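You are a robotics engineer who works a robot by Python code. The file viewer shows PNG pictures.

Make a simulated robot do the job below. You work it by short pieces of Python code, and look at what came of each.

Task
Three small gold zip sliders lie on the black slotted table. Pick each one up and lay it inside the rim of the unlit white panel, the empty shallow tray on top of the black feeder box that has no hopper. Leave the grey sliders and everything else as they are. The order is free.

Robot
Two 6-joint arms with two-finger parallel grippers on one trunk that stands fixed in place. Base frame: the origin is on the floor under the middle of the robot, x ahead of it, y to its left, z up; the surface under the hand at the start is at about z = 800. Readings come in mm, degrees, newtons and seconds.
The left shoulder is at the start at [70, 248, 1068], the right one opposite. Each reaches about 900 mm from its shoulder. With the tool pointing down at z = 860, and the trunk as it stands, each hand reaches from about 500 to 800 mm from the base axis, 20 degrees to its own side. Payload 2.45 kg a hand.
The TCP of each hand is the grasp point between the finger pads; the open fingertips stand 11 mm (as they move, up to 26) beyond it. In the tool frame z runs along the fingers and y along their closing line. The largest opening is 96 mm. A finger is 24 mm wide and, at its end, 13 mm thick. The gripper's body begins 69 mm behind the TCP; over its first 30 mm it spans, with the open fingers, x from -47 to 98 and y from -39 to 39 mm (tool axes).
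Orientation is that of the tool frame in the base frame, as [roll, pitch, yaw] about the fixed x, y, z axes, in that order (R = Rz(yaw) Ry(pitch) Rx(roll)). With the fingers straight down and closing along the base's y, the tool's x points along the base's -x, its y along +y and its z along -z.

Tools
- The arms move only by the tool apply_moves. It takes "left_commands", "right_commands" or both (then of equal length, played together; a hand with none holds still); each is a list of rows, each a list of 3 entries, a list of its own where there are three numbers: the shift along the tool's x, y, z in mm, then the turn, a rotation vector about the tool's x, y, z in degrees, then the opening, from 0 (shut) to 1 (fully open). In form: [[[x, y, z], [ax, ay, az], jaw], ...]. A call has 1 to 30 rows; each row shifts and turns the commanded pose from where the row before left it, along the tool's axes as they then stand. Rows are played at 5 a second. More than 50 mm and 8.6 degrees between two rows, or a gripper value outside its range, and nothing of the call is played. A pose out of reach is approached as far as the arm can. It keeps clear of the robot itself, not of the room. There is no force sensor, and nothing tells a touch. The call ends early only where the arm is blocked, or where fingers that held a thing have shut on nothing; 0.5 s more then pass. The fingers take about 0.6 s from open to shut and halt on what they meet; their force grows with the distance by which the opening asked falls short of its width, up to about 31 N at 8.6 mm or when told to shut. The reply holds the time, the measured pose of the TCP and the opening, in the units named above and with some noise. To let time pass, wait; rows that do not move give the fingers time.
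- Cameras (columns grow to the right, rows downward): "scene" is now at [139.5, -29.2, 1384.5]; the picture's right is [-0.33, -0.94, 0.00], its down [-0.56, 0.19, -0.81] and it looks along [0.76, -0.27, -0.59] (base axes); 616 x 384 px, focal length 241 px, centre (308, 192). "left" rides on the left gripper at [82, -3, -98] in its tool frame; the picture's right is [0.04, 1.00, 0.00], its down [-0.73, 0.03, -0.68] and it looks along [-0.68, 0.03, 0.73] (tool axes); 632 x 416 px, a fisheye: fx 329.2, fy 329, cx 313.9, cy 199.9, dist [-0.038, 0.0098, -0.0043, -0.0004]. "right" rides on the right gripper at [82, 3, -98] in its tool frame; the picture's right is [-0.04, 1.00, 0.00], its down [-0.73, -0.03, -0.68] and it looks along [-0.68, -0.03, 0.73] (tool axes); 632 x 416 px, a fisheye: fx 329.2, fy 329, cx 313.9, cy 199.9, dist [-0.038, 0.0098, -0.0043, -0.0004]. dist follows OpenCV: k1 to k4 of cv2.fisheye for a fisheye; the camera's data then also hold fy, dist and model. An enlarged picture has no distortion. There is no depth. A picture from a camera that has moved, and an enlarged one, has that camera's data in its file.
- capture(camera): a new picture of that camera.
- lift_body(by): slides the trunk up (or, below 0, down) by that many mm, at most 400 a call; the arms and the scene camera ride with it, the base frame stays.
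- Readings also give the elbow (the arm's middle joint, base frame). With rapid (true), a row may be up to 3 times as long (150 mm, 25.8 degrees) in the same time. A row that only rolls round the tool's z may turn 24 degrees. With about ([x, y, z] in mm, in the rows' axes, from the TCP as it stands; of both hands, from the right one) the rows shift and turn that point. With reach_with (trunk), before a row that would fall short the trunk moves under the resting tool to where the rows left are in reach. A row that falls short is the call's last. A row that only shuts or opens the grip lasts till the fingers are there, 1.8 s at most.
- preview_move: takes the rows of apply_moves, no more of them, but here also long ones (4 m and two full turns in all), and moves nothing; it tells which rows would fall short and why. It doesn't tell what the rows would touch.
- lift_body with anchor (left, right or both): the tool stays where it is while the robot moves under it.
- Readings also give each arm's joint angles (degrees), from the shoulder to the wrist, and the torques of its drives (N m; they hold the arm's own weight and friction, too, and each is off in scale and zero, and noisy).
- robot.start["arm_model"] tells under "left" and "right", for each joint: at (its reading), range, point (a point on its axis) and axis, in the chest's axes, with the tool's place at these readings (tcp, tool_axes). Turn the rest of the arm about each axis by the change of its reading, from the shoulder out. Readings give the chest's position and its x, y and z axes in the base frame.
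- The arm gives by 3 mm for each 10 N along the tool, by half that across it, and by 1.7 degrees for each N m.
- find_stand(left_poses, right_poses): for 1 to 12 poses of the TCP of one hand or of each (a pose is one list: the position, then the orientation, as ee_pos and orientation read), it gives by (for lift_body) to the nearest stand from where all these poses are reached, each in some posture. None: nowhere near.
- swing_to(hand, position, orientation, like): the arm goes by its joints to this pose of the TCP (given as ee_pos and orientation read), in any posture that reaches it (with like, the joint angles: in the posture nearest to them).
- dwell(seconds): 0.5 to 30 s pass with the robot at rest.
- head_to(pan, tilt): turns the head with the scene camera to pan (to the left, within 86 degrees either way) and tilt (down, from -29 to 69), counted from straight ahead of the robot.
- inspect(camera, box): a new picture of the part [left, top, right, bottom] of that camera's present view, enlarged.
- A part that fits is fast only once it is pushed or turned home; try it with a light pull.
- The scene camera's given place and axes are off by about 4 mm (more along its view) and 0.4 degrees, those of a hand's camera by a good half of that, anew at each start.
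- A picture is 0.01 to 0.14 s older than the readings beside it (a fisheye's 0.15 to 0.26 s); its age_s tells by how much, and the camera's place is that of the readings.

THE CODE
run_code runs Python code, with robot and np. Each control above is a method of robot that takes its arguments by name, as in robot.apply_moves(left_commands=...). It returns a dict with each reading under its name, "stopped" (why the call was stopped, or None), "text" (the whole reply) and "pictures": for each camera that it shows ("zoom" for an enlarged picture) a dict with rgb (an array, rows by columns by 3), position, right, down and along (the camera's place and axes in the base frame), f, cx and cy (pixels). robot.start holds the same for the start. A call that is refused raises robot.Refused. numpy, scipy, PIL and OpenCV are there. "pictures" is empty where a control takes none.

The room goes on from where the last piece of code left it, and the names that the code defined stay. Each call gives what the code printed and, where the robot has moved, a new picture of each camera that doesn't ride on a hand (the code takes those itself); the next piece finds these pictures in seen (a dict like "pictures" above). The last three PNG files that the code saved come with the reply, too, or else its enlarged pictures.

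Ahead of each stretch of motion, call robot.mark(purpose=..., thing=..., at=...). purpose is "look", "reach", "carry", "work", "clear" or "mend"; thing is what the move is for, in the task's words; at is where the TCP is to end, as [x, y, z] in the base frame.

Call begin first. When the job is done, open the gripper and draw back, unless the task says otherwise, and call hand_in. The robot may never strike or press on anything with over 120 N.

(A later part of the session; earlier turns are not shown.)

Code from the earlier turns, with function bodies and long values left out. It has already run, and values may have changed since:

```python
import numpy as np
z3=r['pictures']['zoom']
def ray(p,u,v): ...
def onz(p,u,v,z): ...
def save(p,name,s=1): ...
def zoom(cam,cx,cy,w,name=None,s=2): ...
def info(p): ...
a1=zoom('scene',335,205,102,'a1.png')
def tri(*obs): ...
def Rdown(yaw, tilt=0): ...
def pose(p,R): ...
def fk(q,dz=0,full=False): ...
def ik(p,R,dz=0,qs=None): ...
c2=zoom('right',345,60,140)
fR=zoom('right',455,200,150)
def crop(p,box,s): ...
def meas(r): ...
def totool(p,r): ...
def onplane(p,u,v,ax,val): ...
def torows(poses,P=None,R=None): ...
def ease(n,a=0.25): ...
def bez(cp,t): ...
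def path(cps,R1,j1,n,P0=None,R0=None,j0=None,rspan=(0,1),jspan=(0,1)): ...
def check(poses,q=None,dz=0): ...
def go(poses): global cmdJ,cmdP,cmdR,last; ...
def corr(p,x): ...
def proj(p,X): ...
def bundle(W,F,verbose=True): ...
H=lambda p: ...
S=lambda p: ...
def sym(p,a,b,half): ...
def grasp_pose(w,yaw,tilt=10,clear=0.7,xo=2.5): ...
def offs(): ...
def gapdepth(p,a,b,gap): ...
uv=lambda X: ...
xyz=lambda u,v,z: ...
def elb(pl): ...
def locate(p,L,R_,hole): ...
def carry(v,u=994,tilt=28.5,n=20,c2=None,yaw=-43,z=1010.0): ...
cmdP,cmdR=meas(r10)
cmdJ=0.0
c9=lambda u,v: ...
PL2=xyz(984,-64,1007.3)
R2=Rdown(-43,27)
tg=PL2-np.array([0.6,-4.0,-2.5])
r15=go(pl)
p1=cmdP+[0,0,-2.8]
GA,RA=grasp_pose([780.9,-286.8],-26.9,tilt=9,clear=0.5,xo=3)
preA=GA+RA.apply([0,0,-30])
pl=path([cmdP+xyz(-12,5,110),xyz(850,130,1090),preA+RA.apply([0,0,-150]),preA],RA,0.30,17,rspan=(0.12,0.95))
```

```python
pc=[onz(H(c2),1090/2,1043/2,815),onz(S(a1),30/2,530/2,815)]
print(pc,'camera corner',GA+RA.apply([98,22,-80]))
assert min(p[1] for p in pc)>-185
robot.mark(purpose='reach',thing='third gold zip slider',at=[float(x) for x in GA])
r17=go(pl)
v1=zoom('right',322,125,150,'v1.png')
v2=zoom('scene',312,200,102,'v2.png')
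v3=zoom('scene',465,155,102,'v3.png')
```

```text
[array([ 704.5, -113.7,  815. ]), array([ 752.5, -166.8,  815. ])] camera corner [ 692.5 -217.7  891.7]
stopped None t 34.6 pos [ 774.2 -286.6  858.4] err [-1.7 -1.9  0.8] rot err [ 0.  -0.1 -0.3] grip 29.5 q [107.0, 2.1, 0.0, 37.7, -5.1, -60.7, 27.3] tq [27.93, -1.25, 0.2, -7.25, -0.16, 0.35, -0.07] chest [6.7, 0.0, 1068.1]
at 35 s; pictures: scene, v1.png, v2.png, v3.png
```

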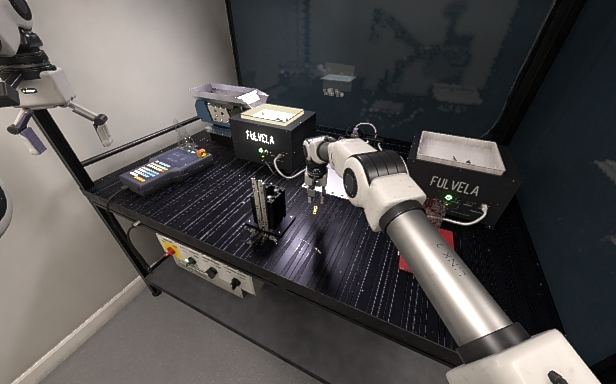

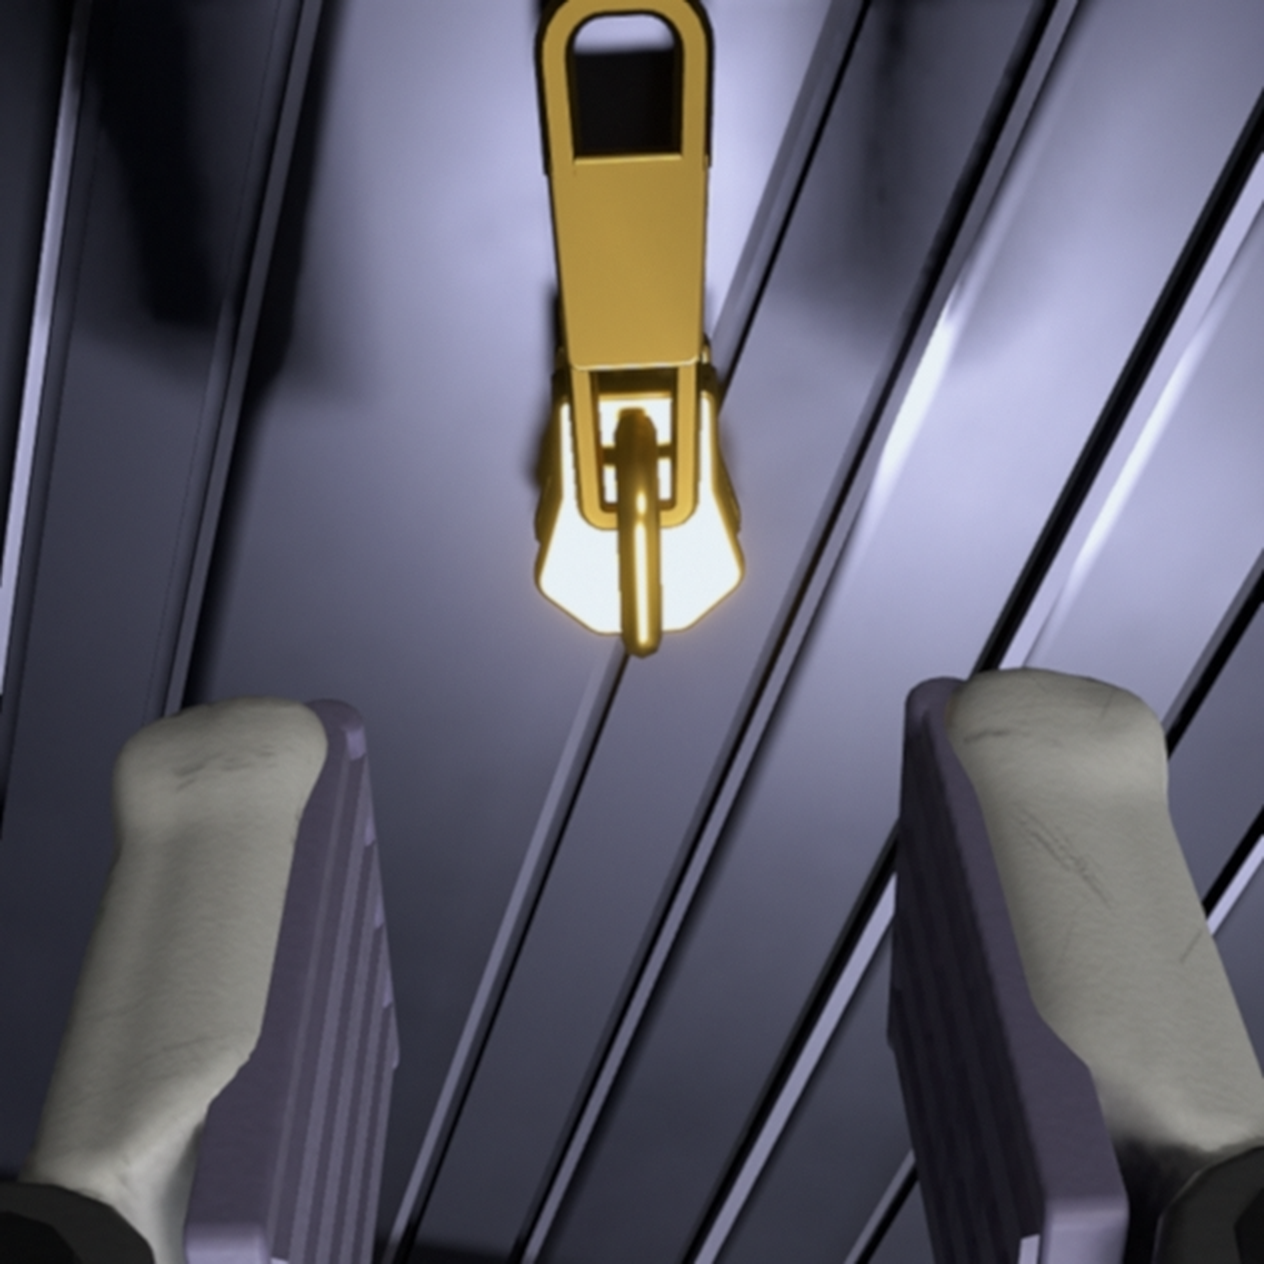

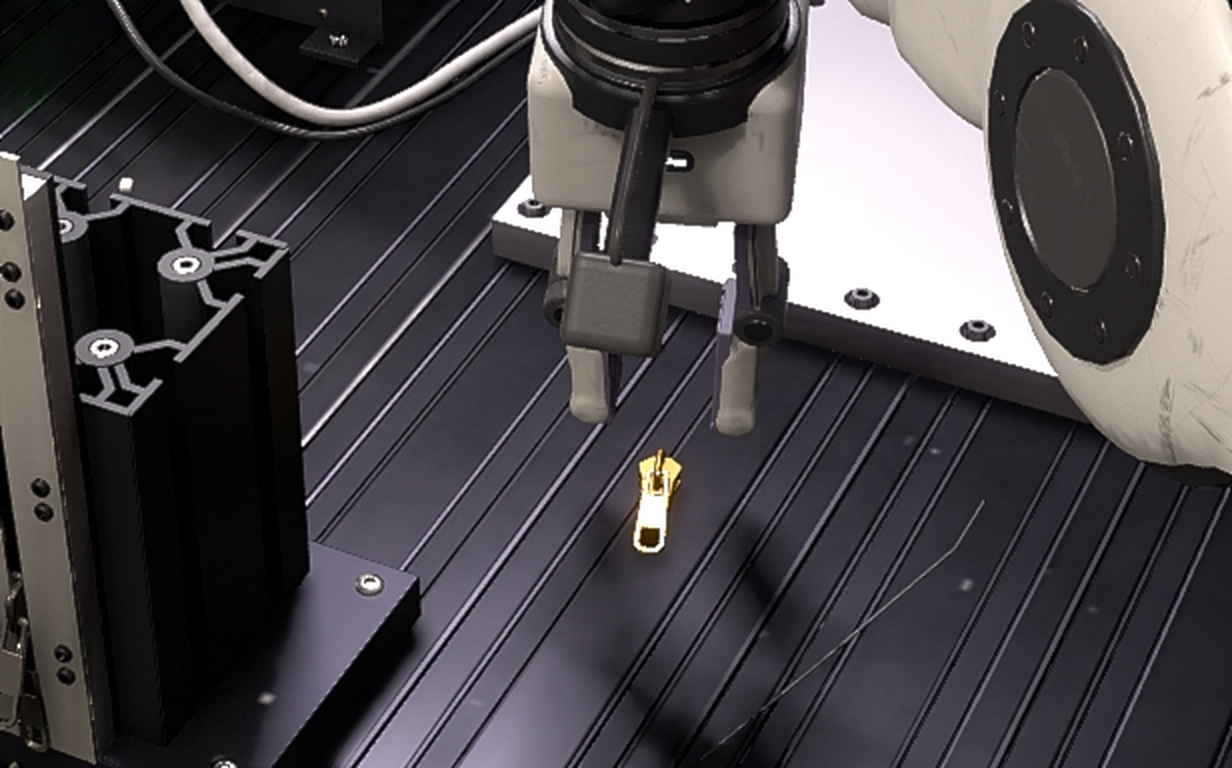

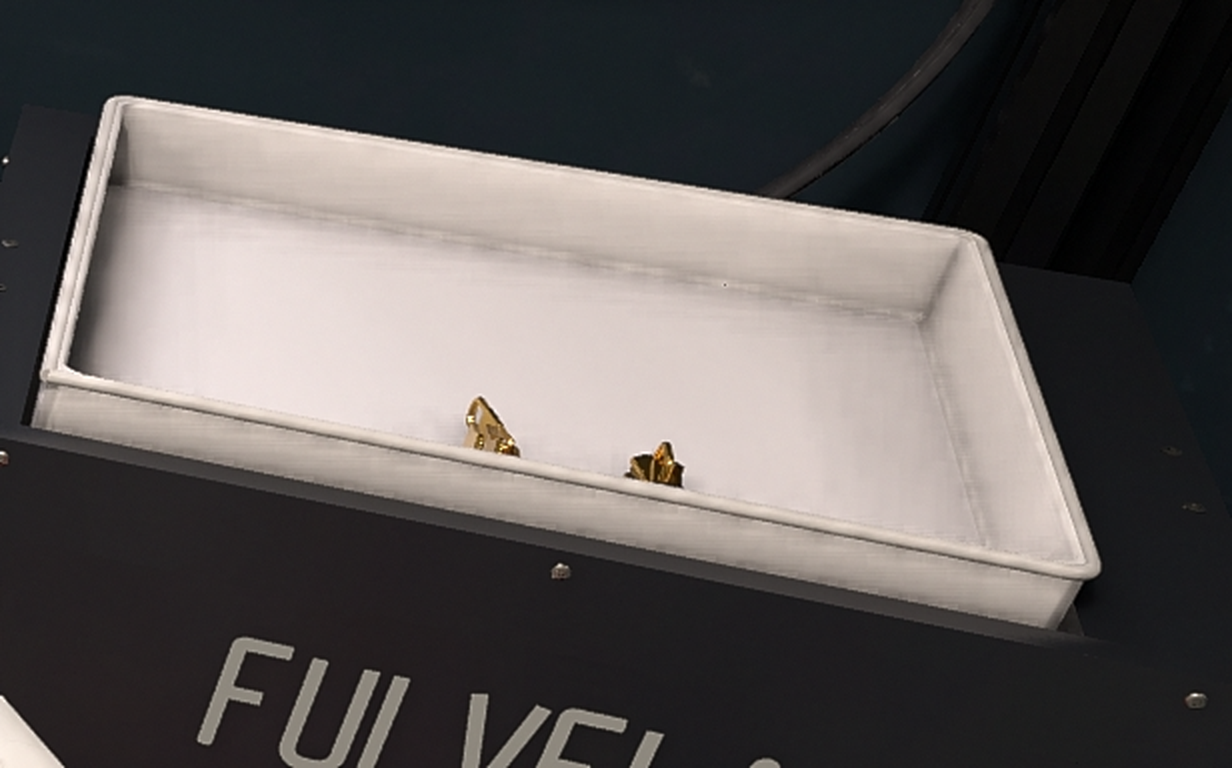

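```python
w,yaw=locate(v1,(535,580),(745,573),(628,157))
GA,RA=grasp_pose(w,yaw,tilt=7.5,clear=0.2,xo=1.0)
assert np.linalg.norm(w[:2]-[780.9,-286.8])<5
oP,oR=offs();tgt=GA-oP
pl=path([tgt+RA.apply([0,0,-15]),tgt],oR.inv()*RA,0.30,3)
t=robot.preview_move(right_commands=torows(pl))['text'];print(t);assert 'every row' in t
robot.mark(purpose='reach',thing='third gold zip slider',at=[float(x) for x in GA])
r18=go(pl);print(GA)
v4=zoom('right',322,140,150,'v4.png')
v5=zoom('scene',312,200,102,'v5.png')
```

```text
wide [ 780.6 -288.8  806.1] width 13.27 hole [ 756.  -276.4  805.7] len 27.55 yaw -26.7
every row is in reach
stopped None t 36.0 pos [ 779.9 -286.4  827.6] err [-0.3 -0.1  0.9] rot err [-0.3 -0.3 -0.3] grip 29.5 q [100.1, 2.2, 0.0, 28.0, -4.1, -64.9, 26.0] tq [28.17, -1.56, 0.13, -7.48, -0.08, 0.28, -0.04] chest [6.7, 0.1, 1068.1]
[ 778.6 -288.2  827.5]
at 36 s; pictures: scene, v4.png, v5.png
```

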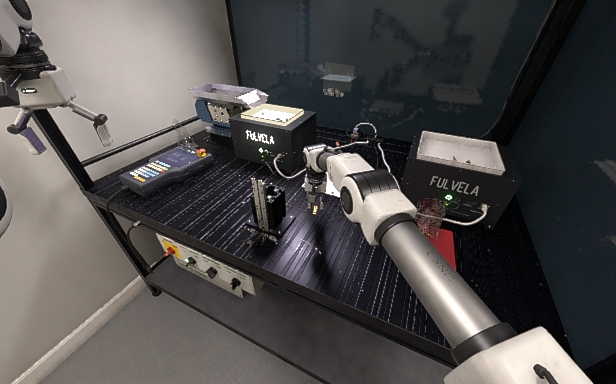

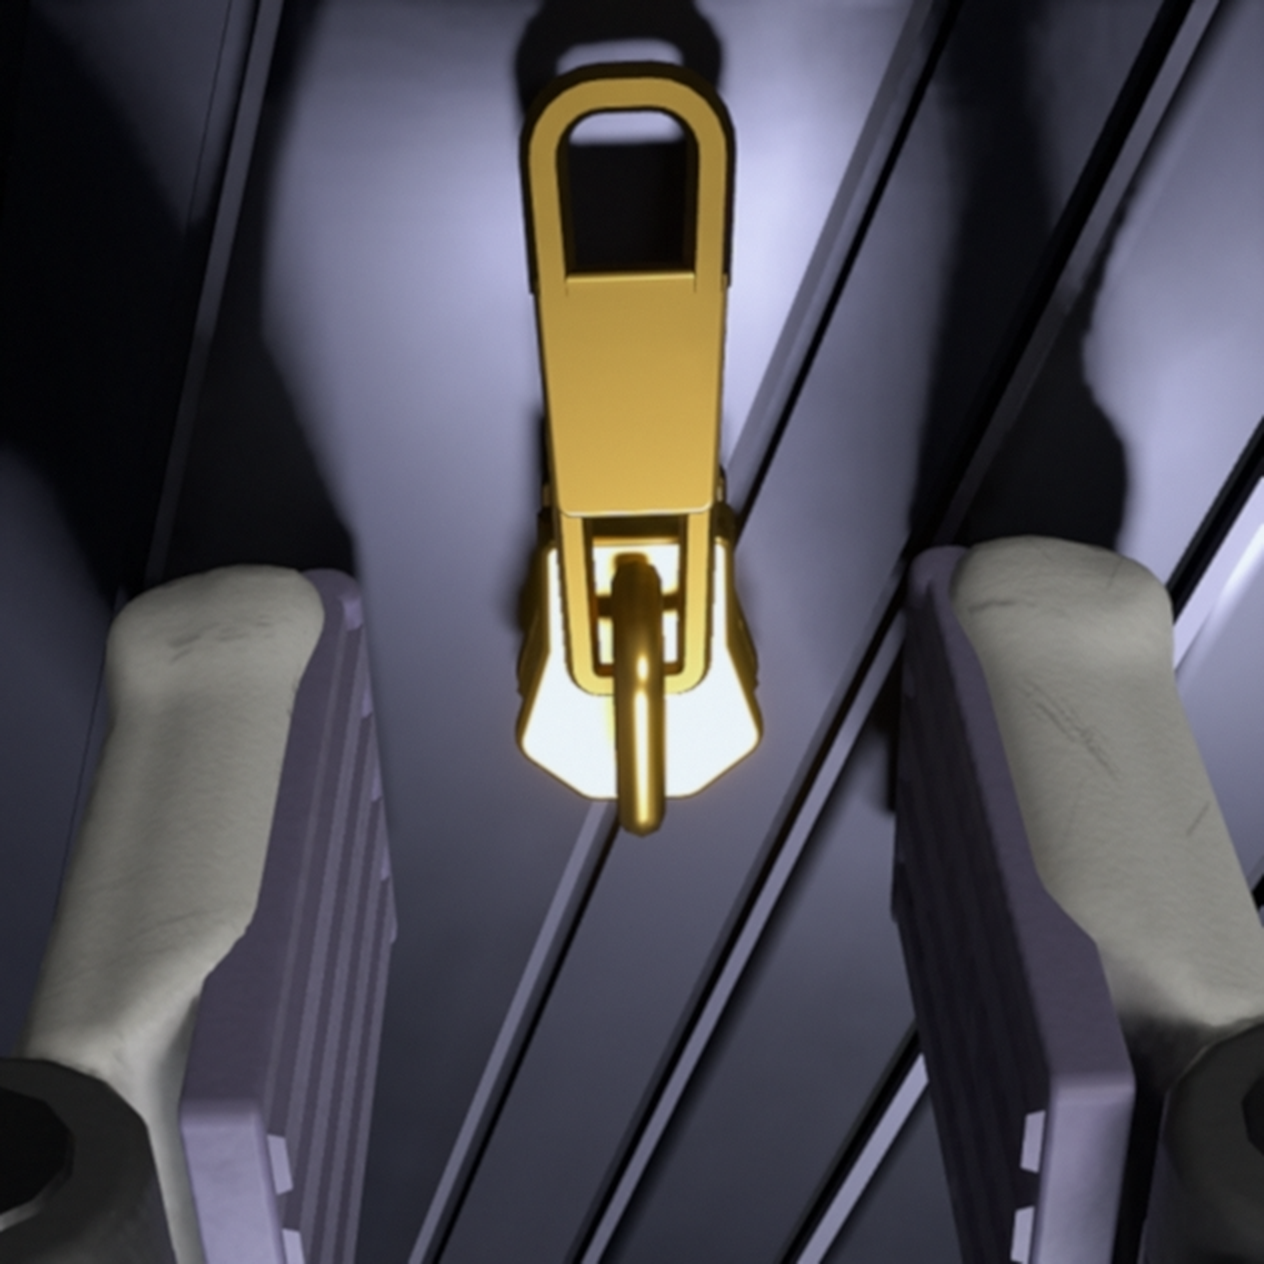

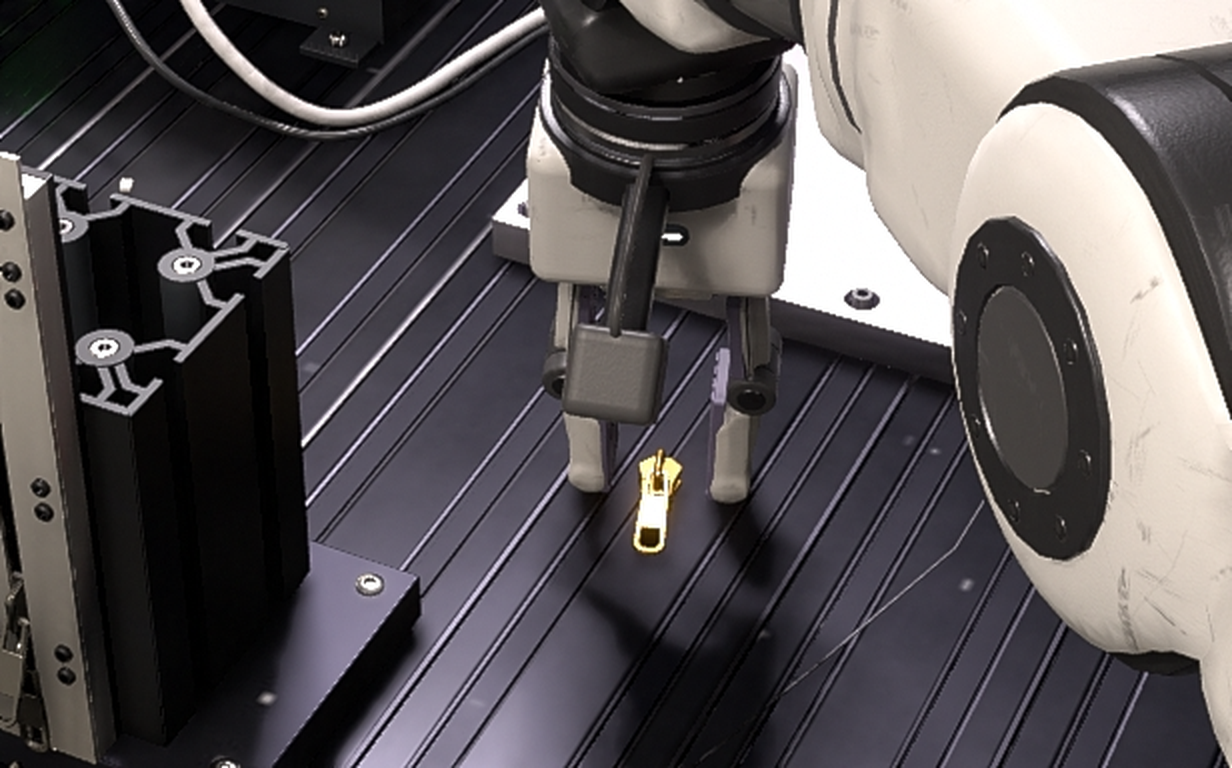

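```python
p1=cmdP+[0,0,-1.2]
r19=go([(p1,cmdR,0.21),(p1,cmdR,0.11)])
v6=zoom('right',322,140,150,'v6.png')
```

```text
stopped None t 36.8 pos [ 780.8 -286.3  828.4] err [ 0.6 -0.   2.9] rot err [-0.1 -0.  -0.3] grip 14.0 q [99.9, 2.2, 0.0, 27.7, -4.1, -65.1, 26.0] tq [25.95, -1.18, 0.29, -6.47, -0.09, 0.13, -0.1] chest [6.4, 0.3, 1068.1]
at 37 s; pictures: scene, v6.png
```

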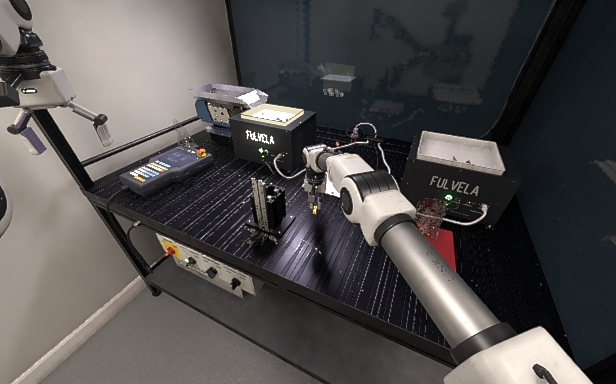

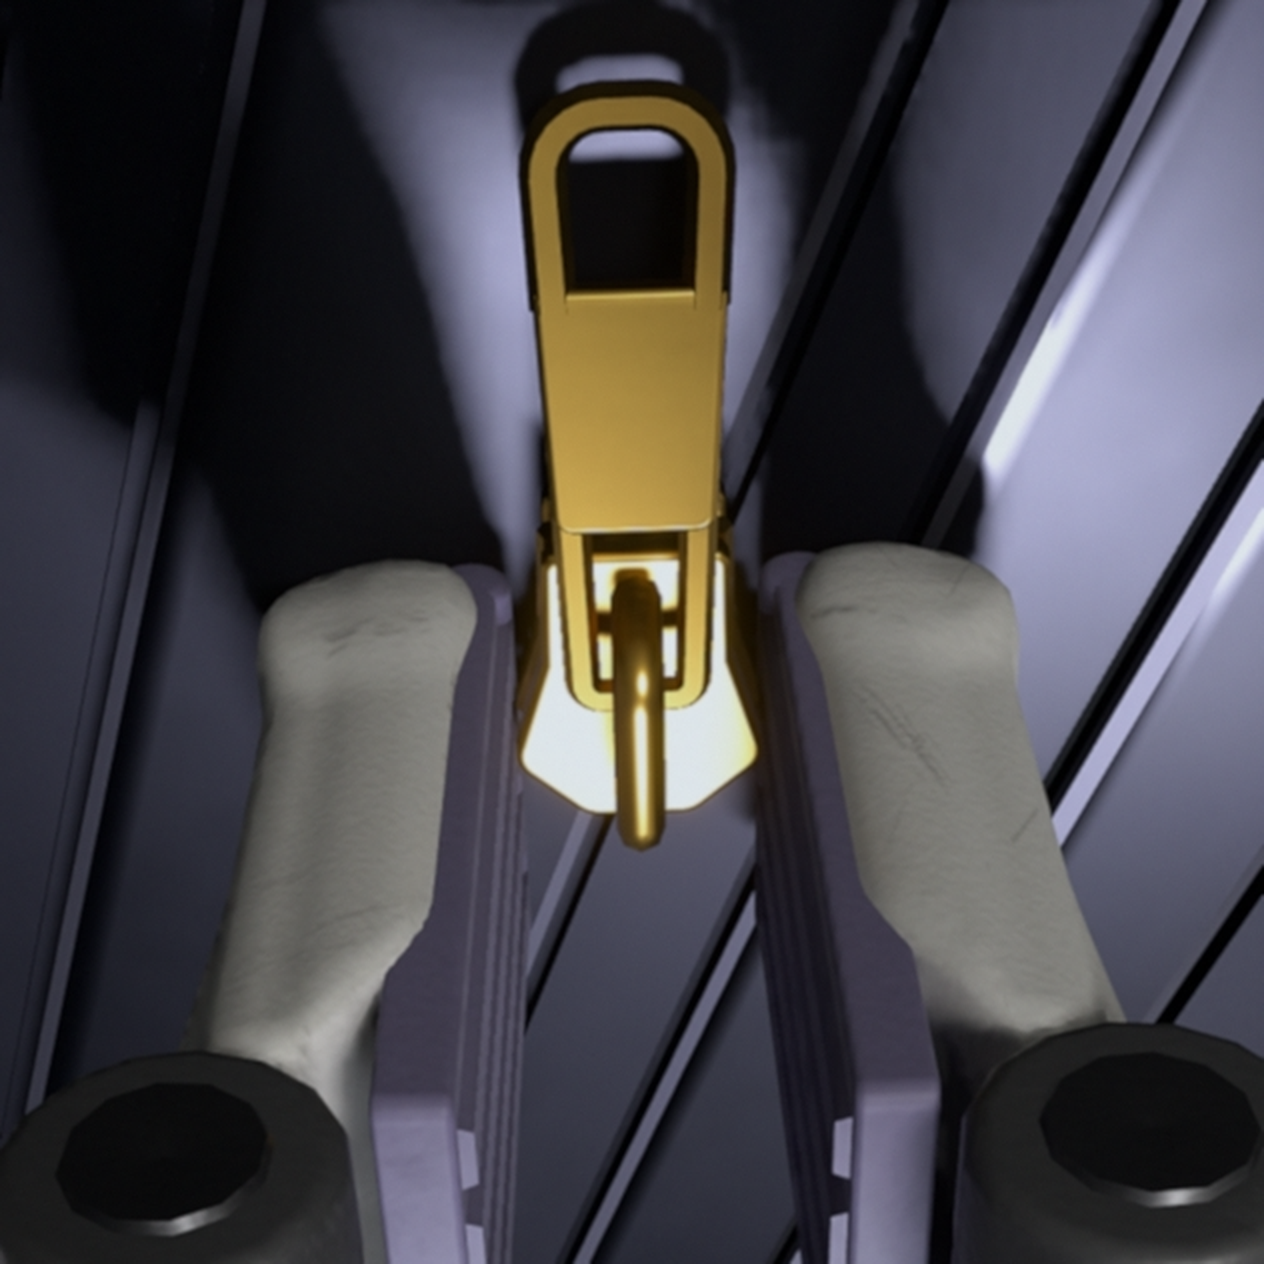

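```python
PL3=xyz(992,-22,1009.0);R3=Rdown(-39,29.5)
robot.mark(purpose='carry',thing='third gold zip slider',at=[float(x) for x in PL3])
r20=go([(cmdP+[0,0,7],cmdR,cmdJ),(cmdP+[-1,0,19],cmdR,cmdJ)])
v7=zoom('right',322,140,150,'v7.png')
tg=PL3-np.array([-0.8,-1.7,-0.7])
pl=path([cmdP+[-20,0,170],xyz(850,130,1090),tg+xyz(2,0,125),tg],R3,cmdJ,23,rspan=(0.0,0.8))
check(pl)
for p,r,j in pl[-9:]: print(uv(p+r.apply([39,0,21])))
```

```text
stopped None t 37.6 pos [ 781.4 -285.5  847.2] err [2.2 0.8 2.7] rot err [-0.1 -0.  -0.3] grip 14.0 q [101.9, 2.1, 0.0, 28.6, -4.1, -66.2, 26.0] tq [27.36, -0.82, 0.07, -8.09, -0.14, 0.22, -0.06] chest [6.3, 0.2, 1068.1]
[ 778.3 -286.4  851.8] 7 0.4 0.11 [ 99.8   2.1   0.   24.1  -4.  -68.8  25.8] 0.0
[ 776.7 -287.4  863.8] 12 0.7 0.11 [102.7   2.1   0.   28.3  -4.5 -67.   26.4] 0.0
[ 774.  -290.2  880.4] 17 0.9 0.11 [106.1   2.2   0.   32.8  -5.2 -65.3  27.1] 0.0
[ 770.1 -296.3  901. ] 22 1.2 0.11 [109.9   2.6   0.   37.4  -6.2 -63.6  27.8] 0.0
[ 764.8 -307.3  924.7] 27 1.4 0.11 [114.    3.4   0.   41.9  -7.5 -62.1  28.4] 0.0
[ 758.1 -324.3  950.1] 31 1.7 0.11 [118.1   4.8   0.   46.1  -9.3 -60.8  28.8] 0.0
[ 750.9 -345.7  973.6] 33 1.8 0.11 [121.7   6.6   0.   49.4 -11.4 -59.7  29. ] 0.0
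[ 743.7 -369.8  994.3] 33 1.8 0.11 [124.8   8.7   0.   51.9 -13.8 -58.8  29.1] 0.0
[ 736.7 -396.  1012.5] 33 1.8 0.11 [127.4  11.    0.   53.6 -16.3 -58.2  29.1] 0.0
[ 729.9 -423.6 1028.5] 33 1.8 0.11 [129.5  13.5   0.   54.6 -18.9 -57.7  28.9] 0.0
[ 723.5 -452.4 1042.4] 33 1.8 0.11 [131.3  16.1   0.   54.9 -21.4 -57.4  28.5] 0.0
[ 717.5 -482.2 1054.4] 33 1.8 0.11 [132.6  18.8   0.   54.5 -23.8 -57.2  27.9] 0.0
[ 711.8 -512.7 1064.5] 33 1.8 0.11 [133.5  21.4   0.   53.5 -26.  -57.1  27. ] 0.0
[ 706.5 -543.9 1072.6] 33 1.8 0.11 [133.9  24.1   0.   51.8 -27.8 -57.1  25.7] 0.0
[ 701.7 -575.6 1078.4] 33 1.8 0.11 [133.8  26.6   0.   49.4 -29.2 -57.   24.1] 0.0
[ 697.3 -607.8 1081.3] 33 1.8 0.11 [133.   29.1   0.   46.3 -29.9 -56.9  22. ] 0.0
[ 693.5 -640.2 1080.4] 33 1.6 0.11 [131.3  31.4   0.   42.2 -29.6 -56.9  19.4] 0.0
[ 690.4 -670.5 1073.8] 31 0.0 0.11 [127.2  33.3   0.   34.4 -26.3 -59.3  14. ] 0.0
[ 688.5 -693.6 1061.2] 26 0.0 0.11 [122.4  34.8   0.   27.1 -22.6 -61.3   9.7] 0.0
[ 687.4 -707.5 1044.7] 22 0.0 0.11 [118.8  35.8   0.   23.  -20.  -61.7   7.3] 0.0
[ 687.  -713.4 1028.9] 17 0.0 0.11 [117.6  36.5   0.   23.5 -19.4 -60.    6.9] 0.0
[ 686.8 -715.1 1016.9] 12 0.0 0.11 [117.6  36.9   0.   25.5 -19.8 -58.    7.3] 0.0
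[ 686.7 -715.3 1009.7] 7 0.0 0.11 [117.8  37.1   0.   27.  -20.2 -56.6   7.7] 0.0
every row is in reach
[ 878.    85.6 1042.1]
[ 898.6   60.3 1044.4]
[ 919.6   35.2 1042.9]
[ 938.9   11.6 1036.4]
[ 953.8   -6.1 1023.7]
[ 962.9  -16.6 1007.2]
[966.7 -21.1 991.4]
[967.8 -22.5 979.5]
[967.9 -22.7 972.2]
at 38 s; pictures: scene, v7.png
```

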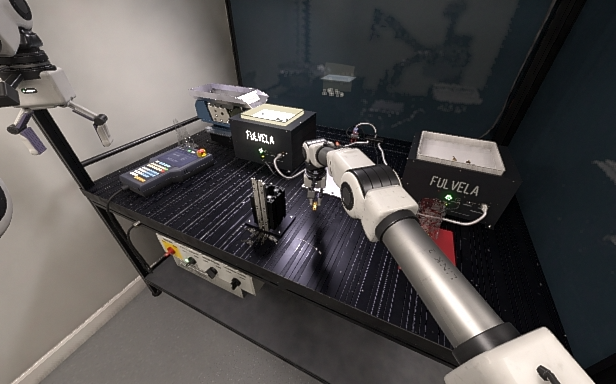

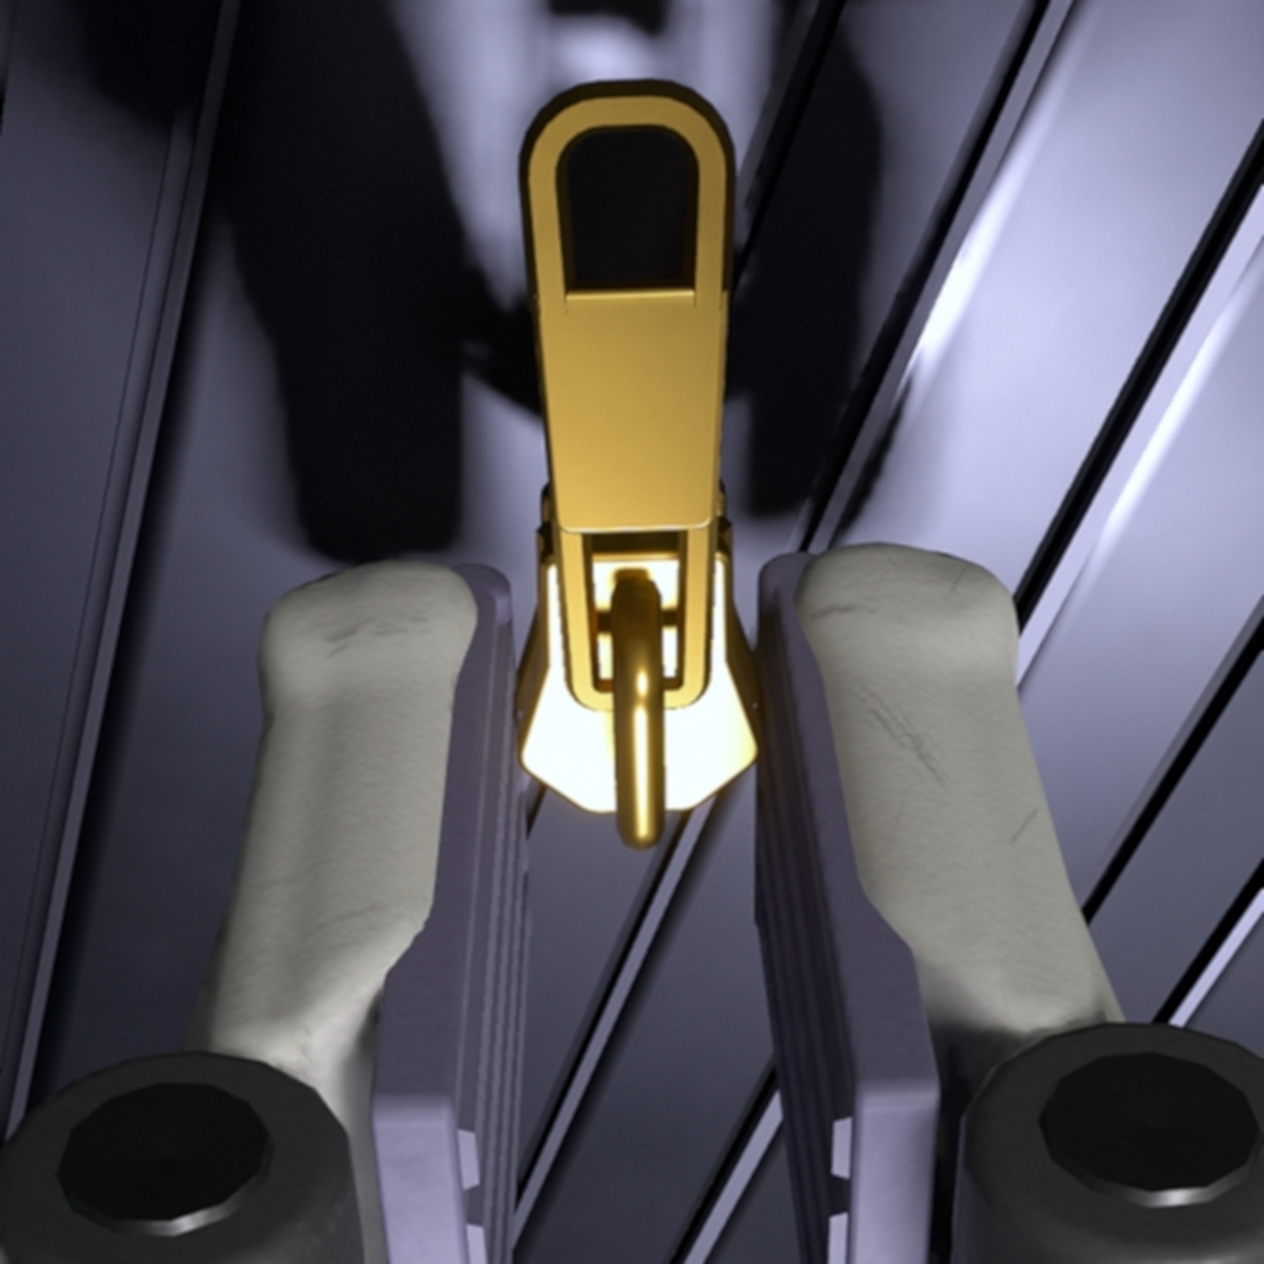

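```python
robot.mark(purpose='carry',thing='third gold zip slider',at=[float(x) for x in PL3])
r21=go(pl);print(uv(meas(r21)[0]))
w1=zoom('right',270,140,300,'w1.png')
w2=zoom('scene',465,155,102,'w2.png')
```

```text
stopped None t 42.7 pos [ 686.7 -717.  1010.5] err [ 0.  -1.7  0.8] rot err [ 0.2  0.1 -0.3] grip 14.0 q [120.2, 37.6, 0.0, 29.7, -21.9, -56.1, 8.4] tq [21.68, -10.11, 0.1, -8.08, -0.19, 0.81, -0.05] chest [4.2, -0.8, 1067.0]
[ 992.6  -21.4 1010.5]
at 43 s; pictures: scene, w1.png, w2.png
```

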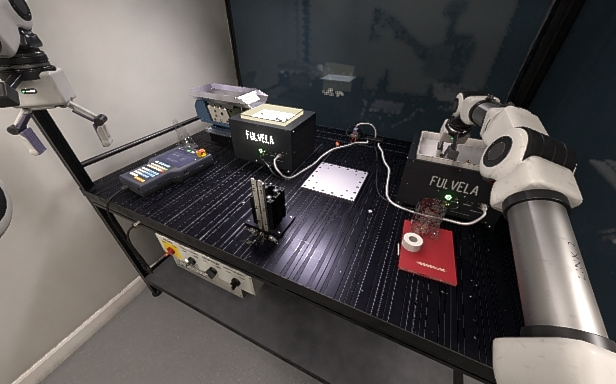

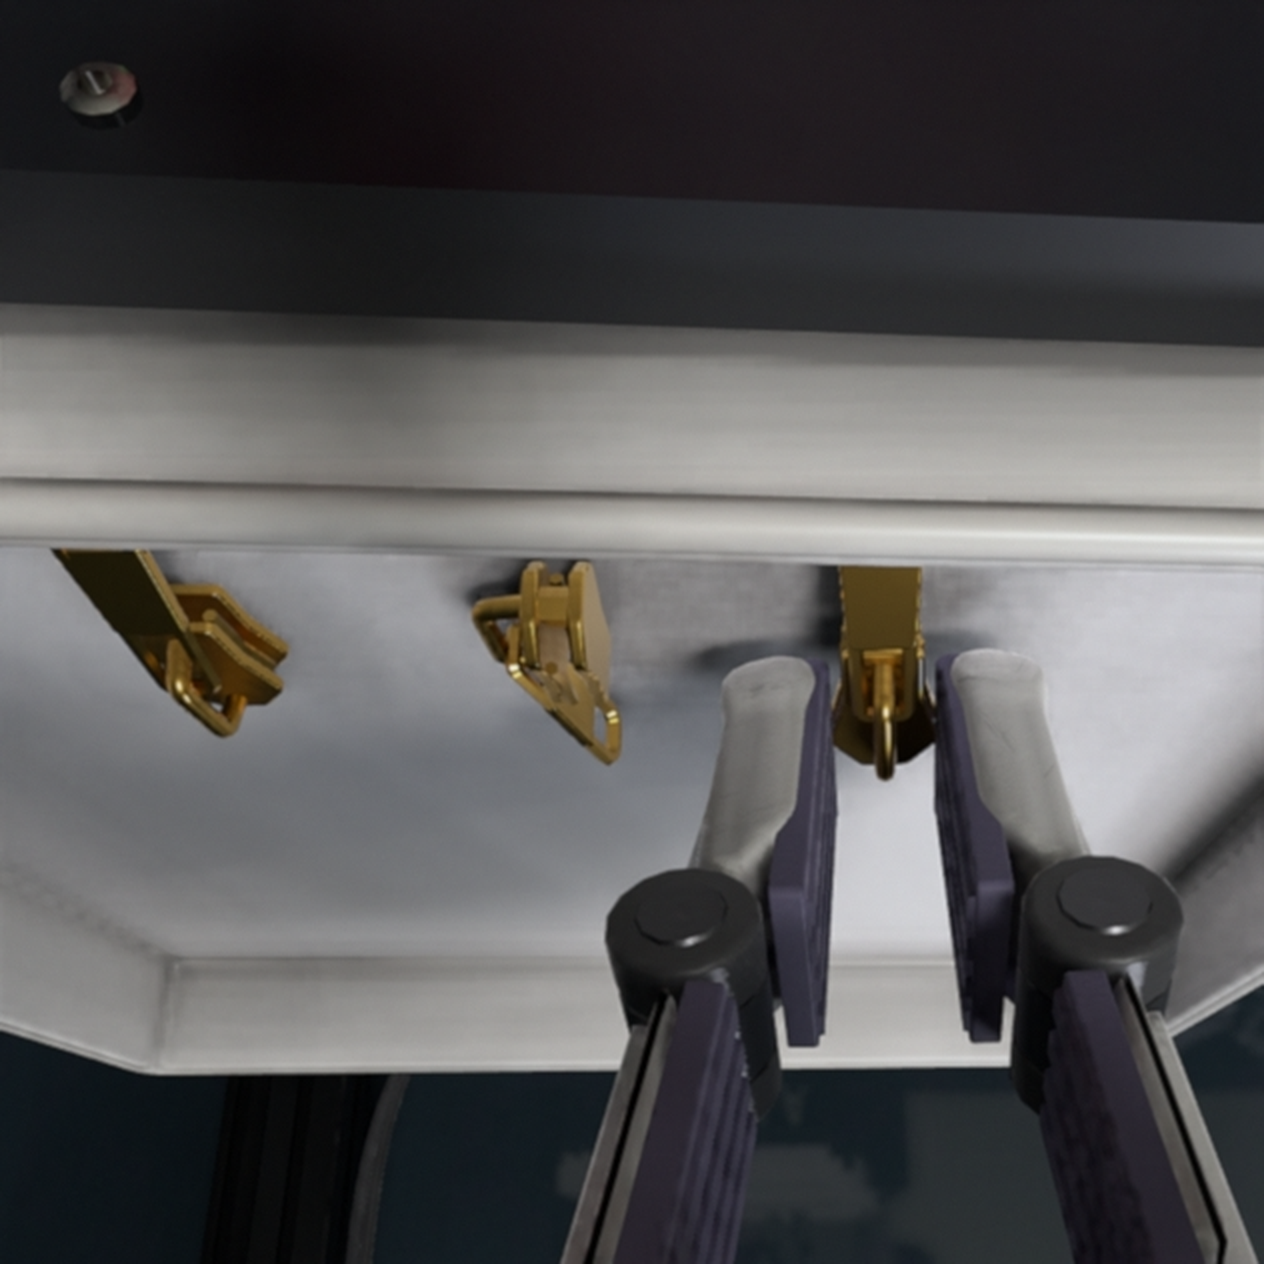

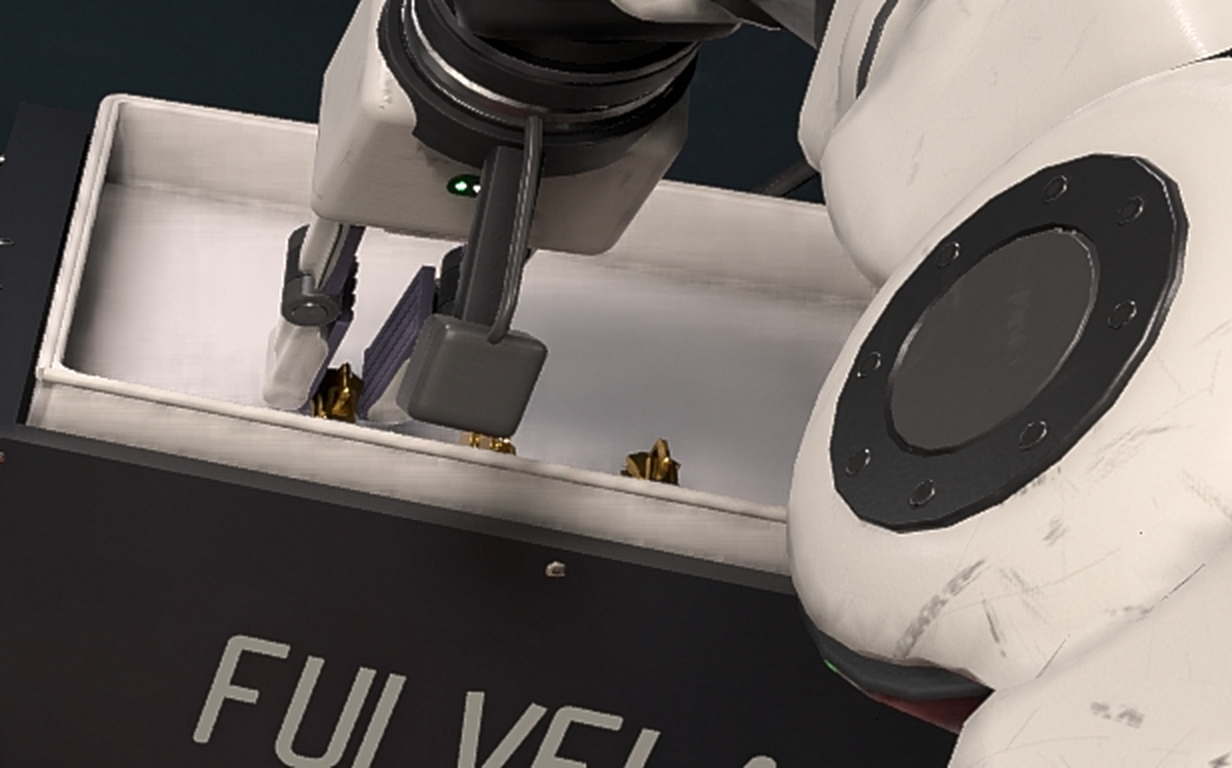

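```python
END=xyz(880,10,1150)
robot.mark(purpose='clear',thing='third gold zip slider',at=[float(x) for x in END])
p1=cmdP+[0,0,-2.2]
rel=[(p1,cmdR,cmdJ),(p1,cmdR,0.27)]
pl=path([p1+xyz(-12,0,85),END],Rdown(-39,22),1.0,8,P0=p1,j0=0.27,rspan=(0.35,1),jspan=(0.42,1))
t=robot.preview_move(right_commands=torows(rel+pl))['text'];print(t);assert 'every row' in t
for p,r,j in pl: print(uv(p),round(j,2))
r22=go(rel+pl)
x1=zoom('right',290,130,260,'x1.png')
x2=zoom('scene',455,160,110,'x2.png')
x3=zoom('scene',350,235,240,'x3.png')
```

```text
every row is in reach
[ 989.5  -20.1 1018.3] 0.27
[ 982.8  -19.  1041.2] 0.27
[ 969.6  -15.9 1068.2] 0.27
[ 952.   -11.2 1092.3] 0.37
[ 931.3   -5.3 1113.5] 0.57
[ 908.3    1.5 1131.8] 0.77
[ 889.1    7.3 1144.6] 0.93
[ 880.   10. 1150.] 1.0
stopped None t 46.4 pos [ 627.  -616.4 1151.2] err [-2.3 -1.2  1.2] rot err [ 0.2 -0.   0.1] grip 96.0 q [145.9, 32.2, 0.0, 50.5, -33.5, -69.8, 20.4] tq [18.53, -12.07, 0.1, -6.67, -0.34, 0.62, -0.09] chest [4.1, -0.5, 1067.0]
at 46 s; pictures: scene, x1.png, x2.png, x3.png
```

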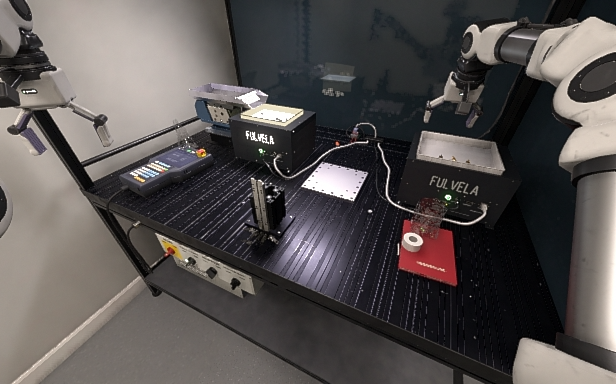

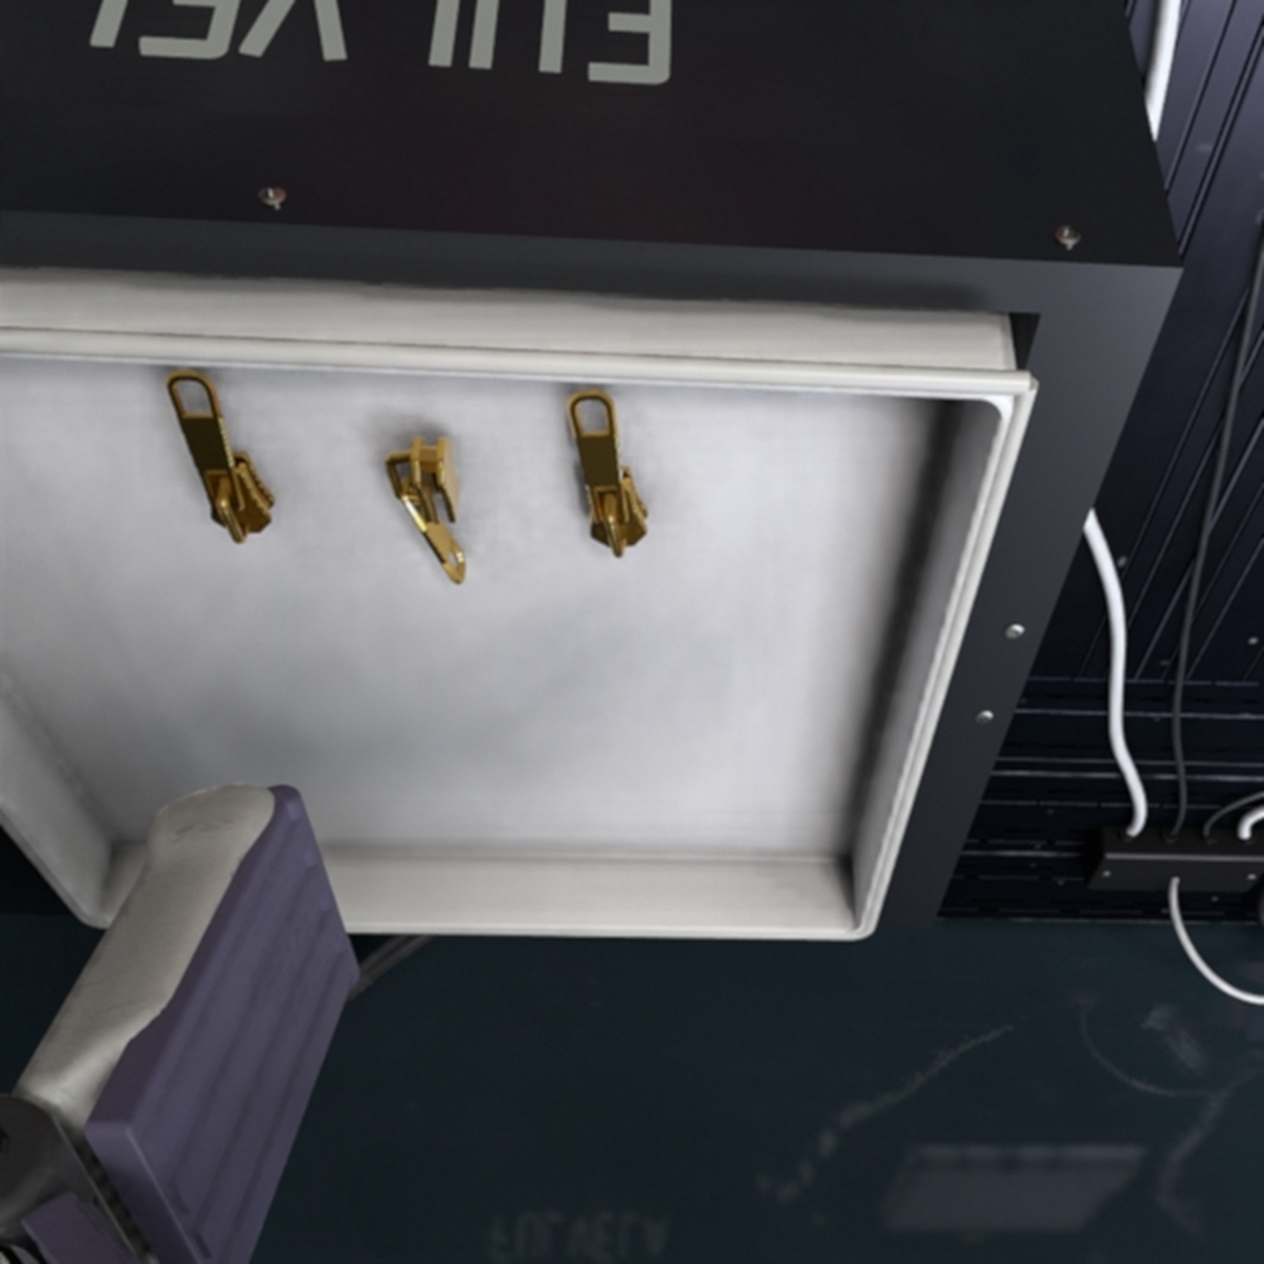

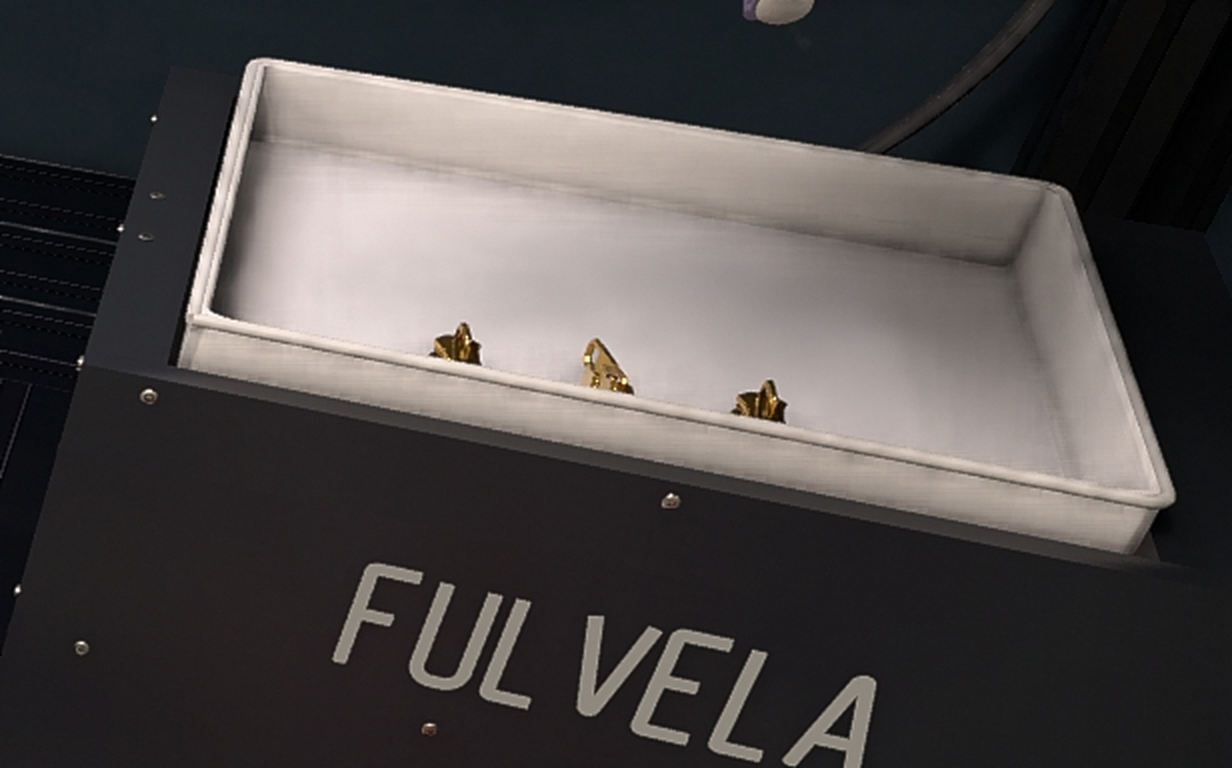

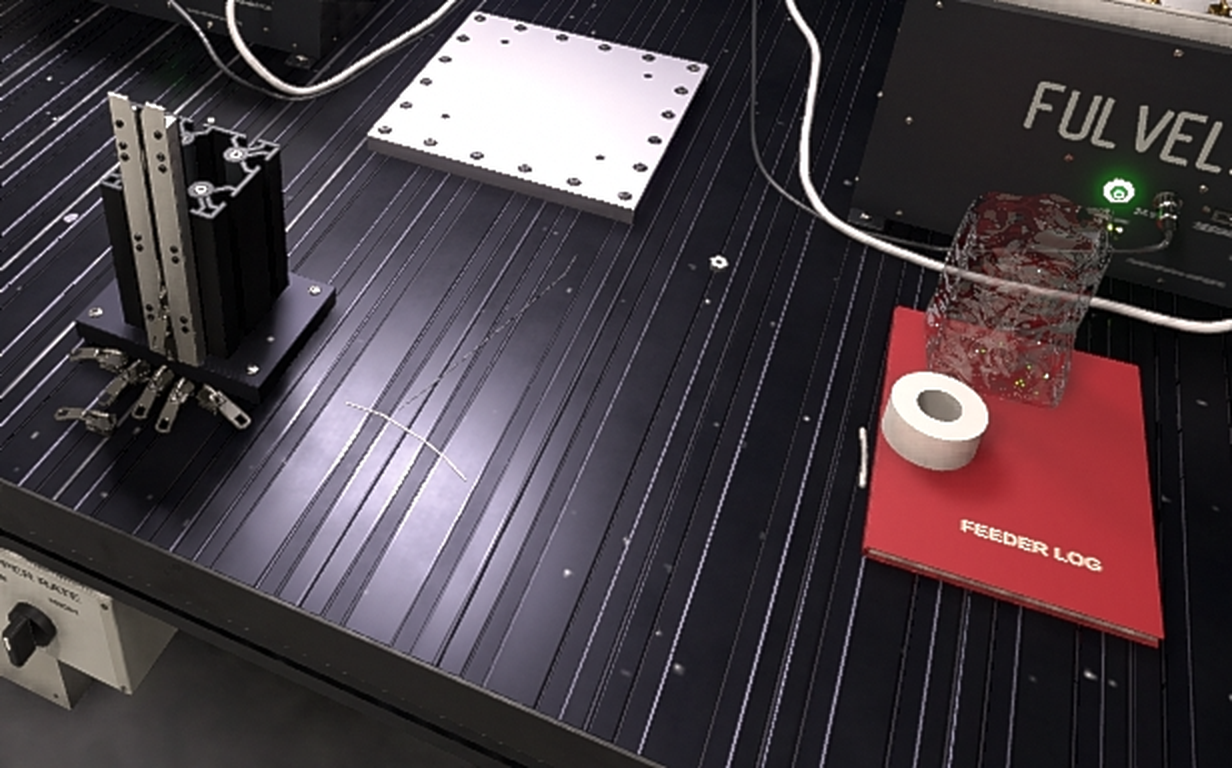

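Request:
hand_in()

```text
Handed in.
```

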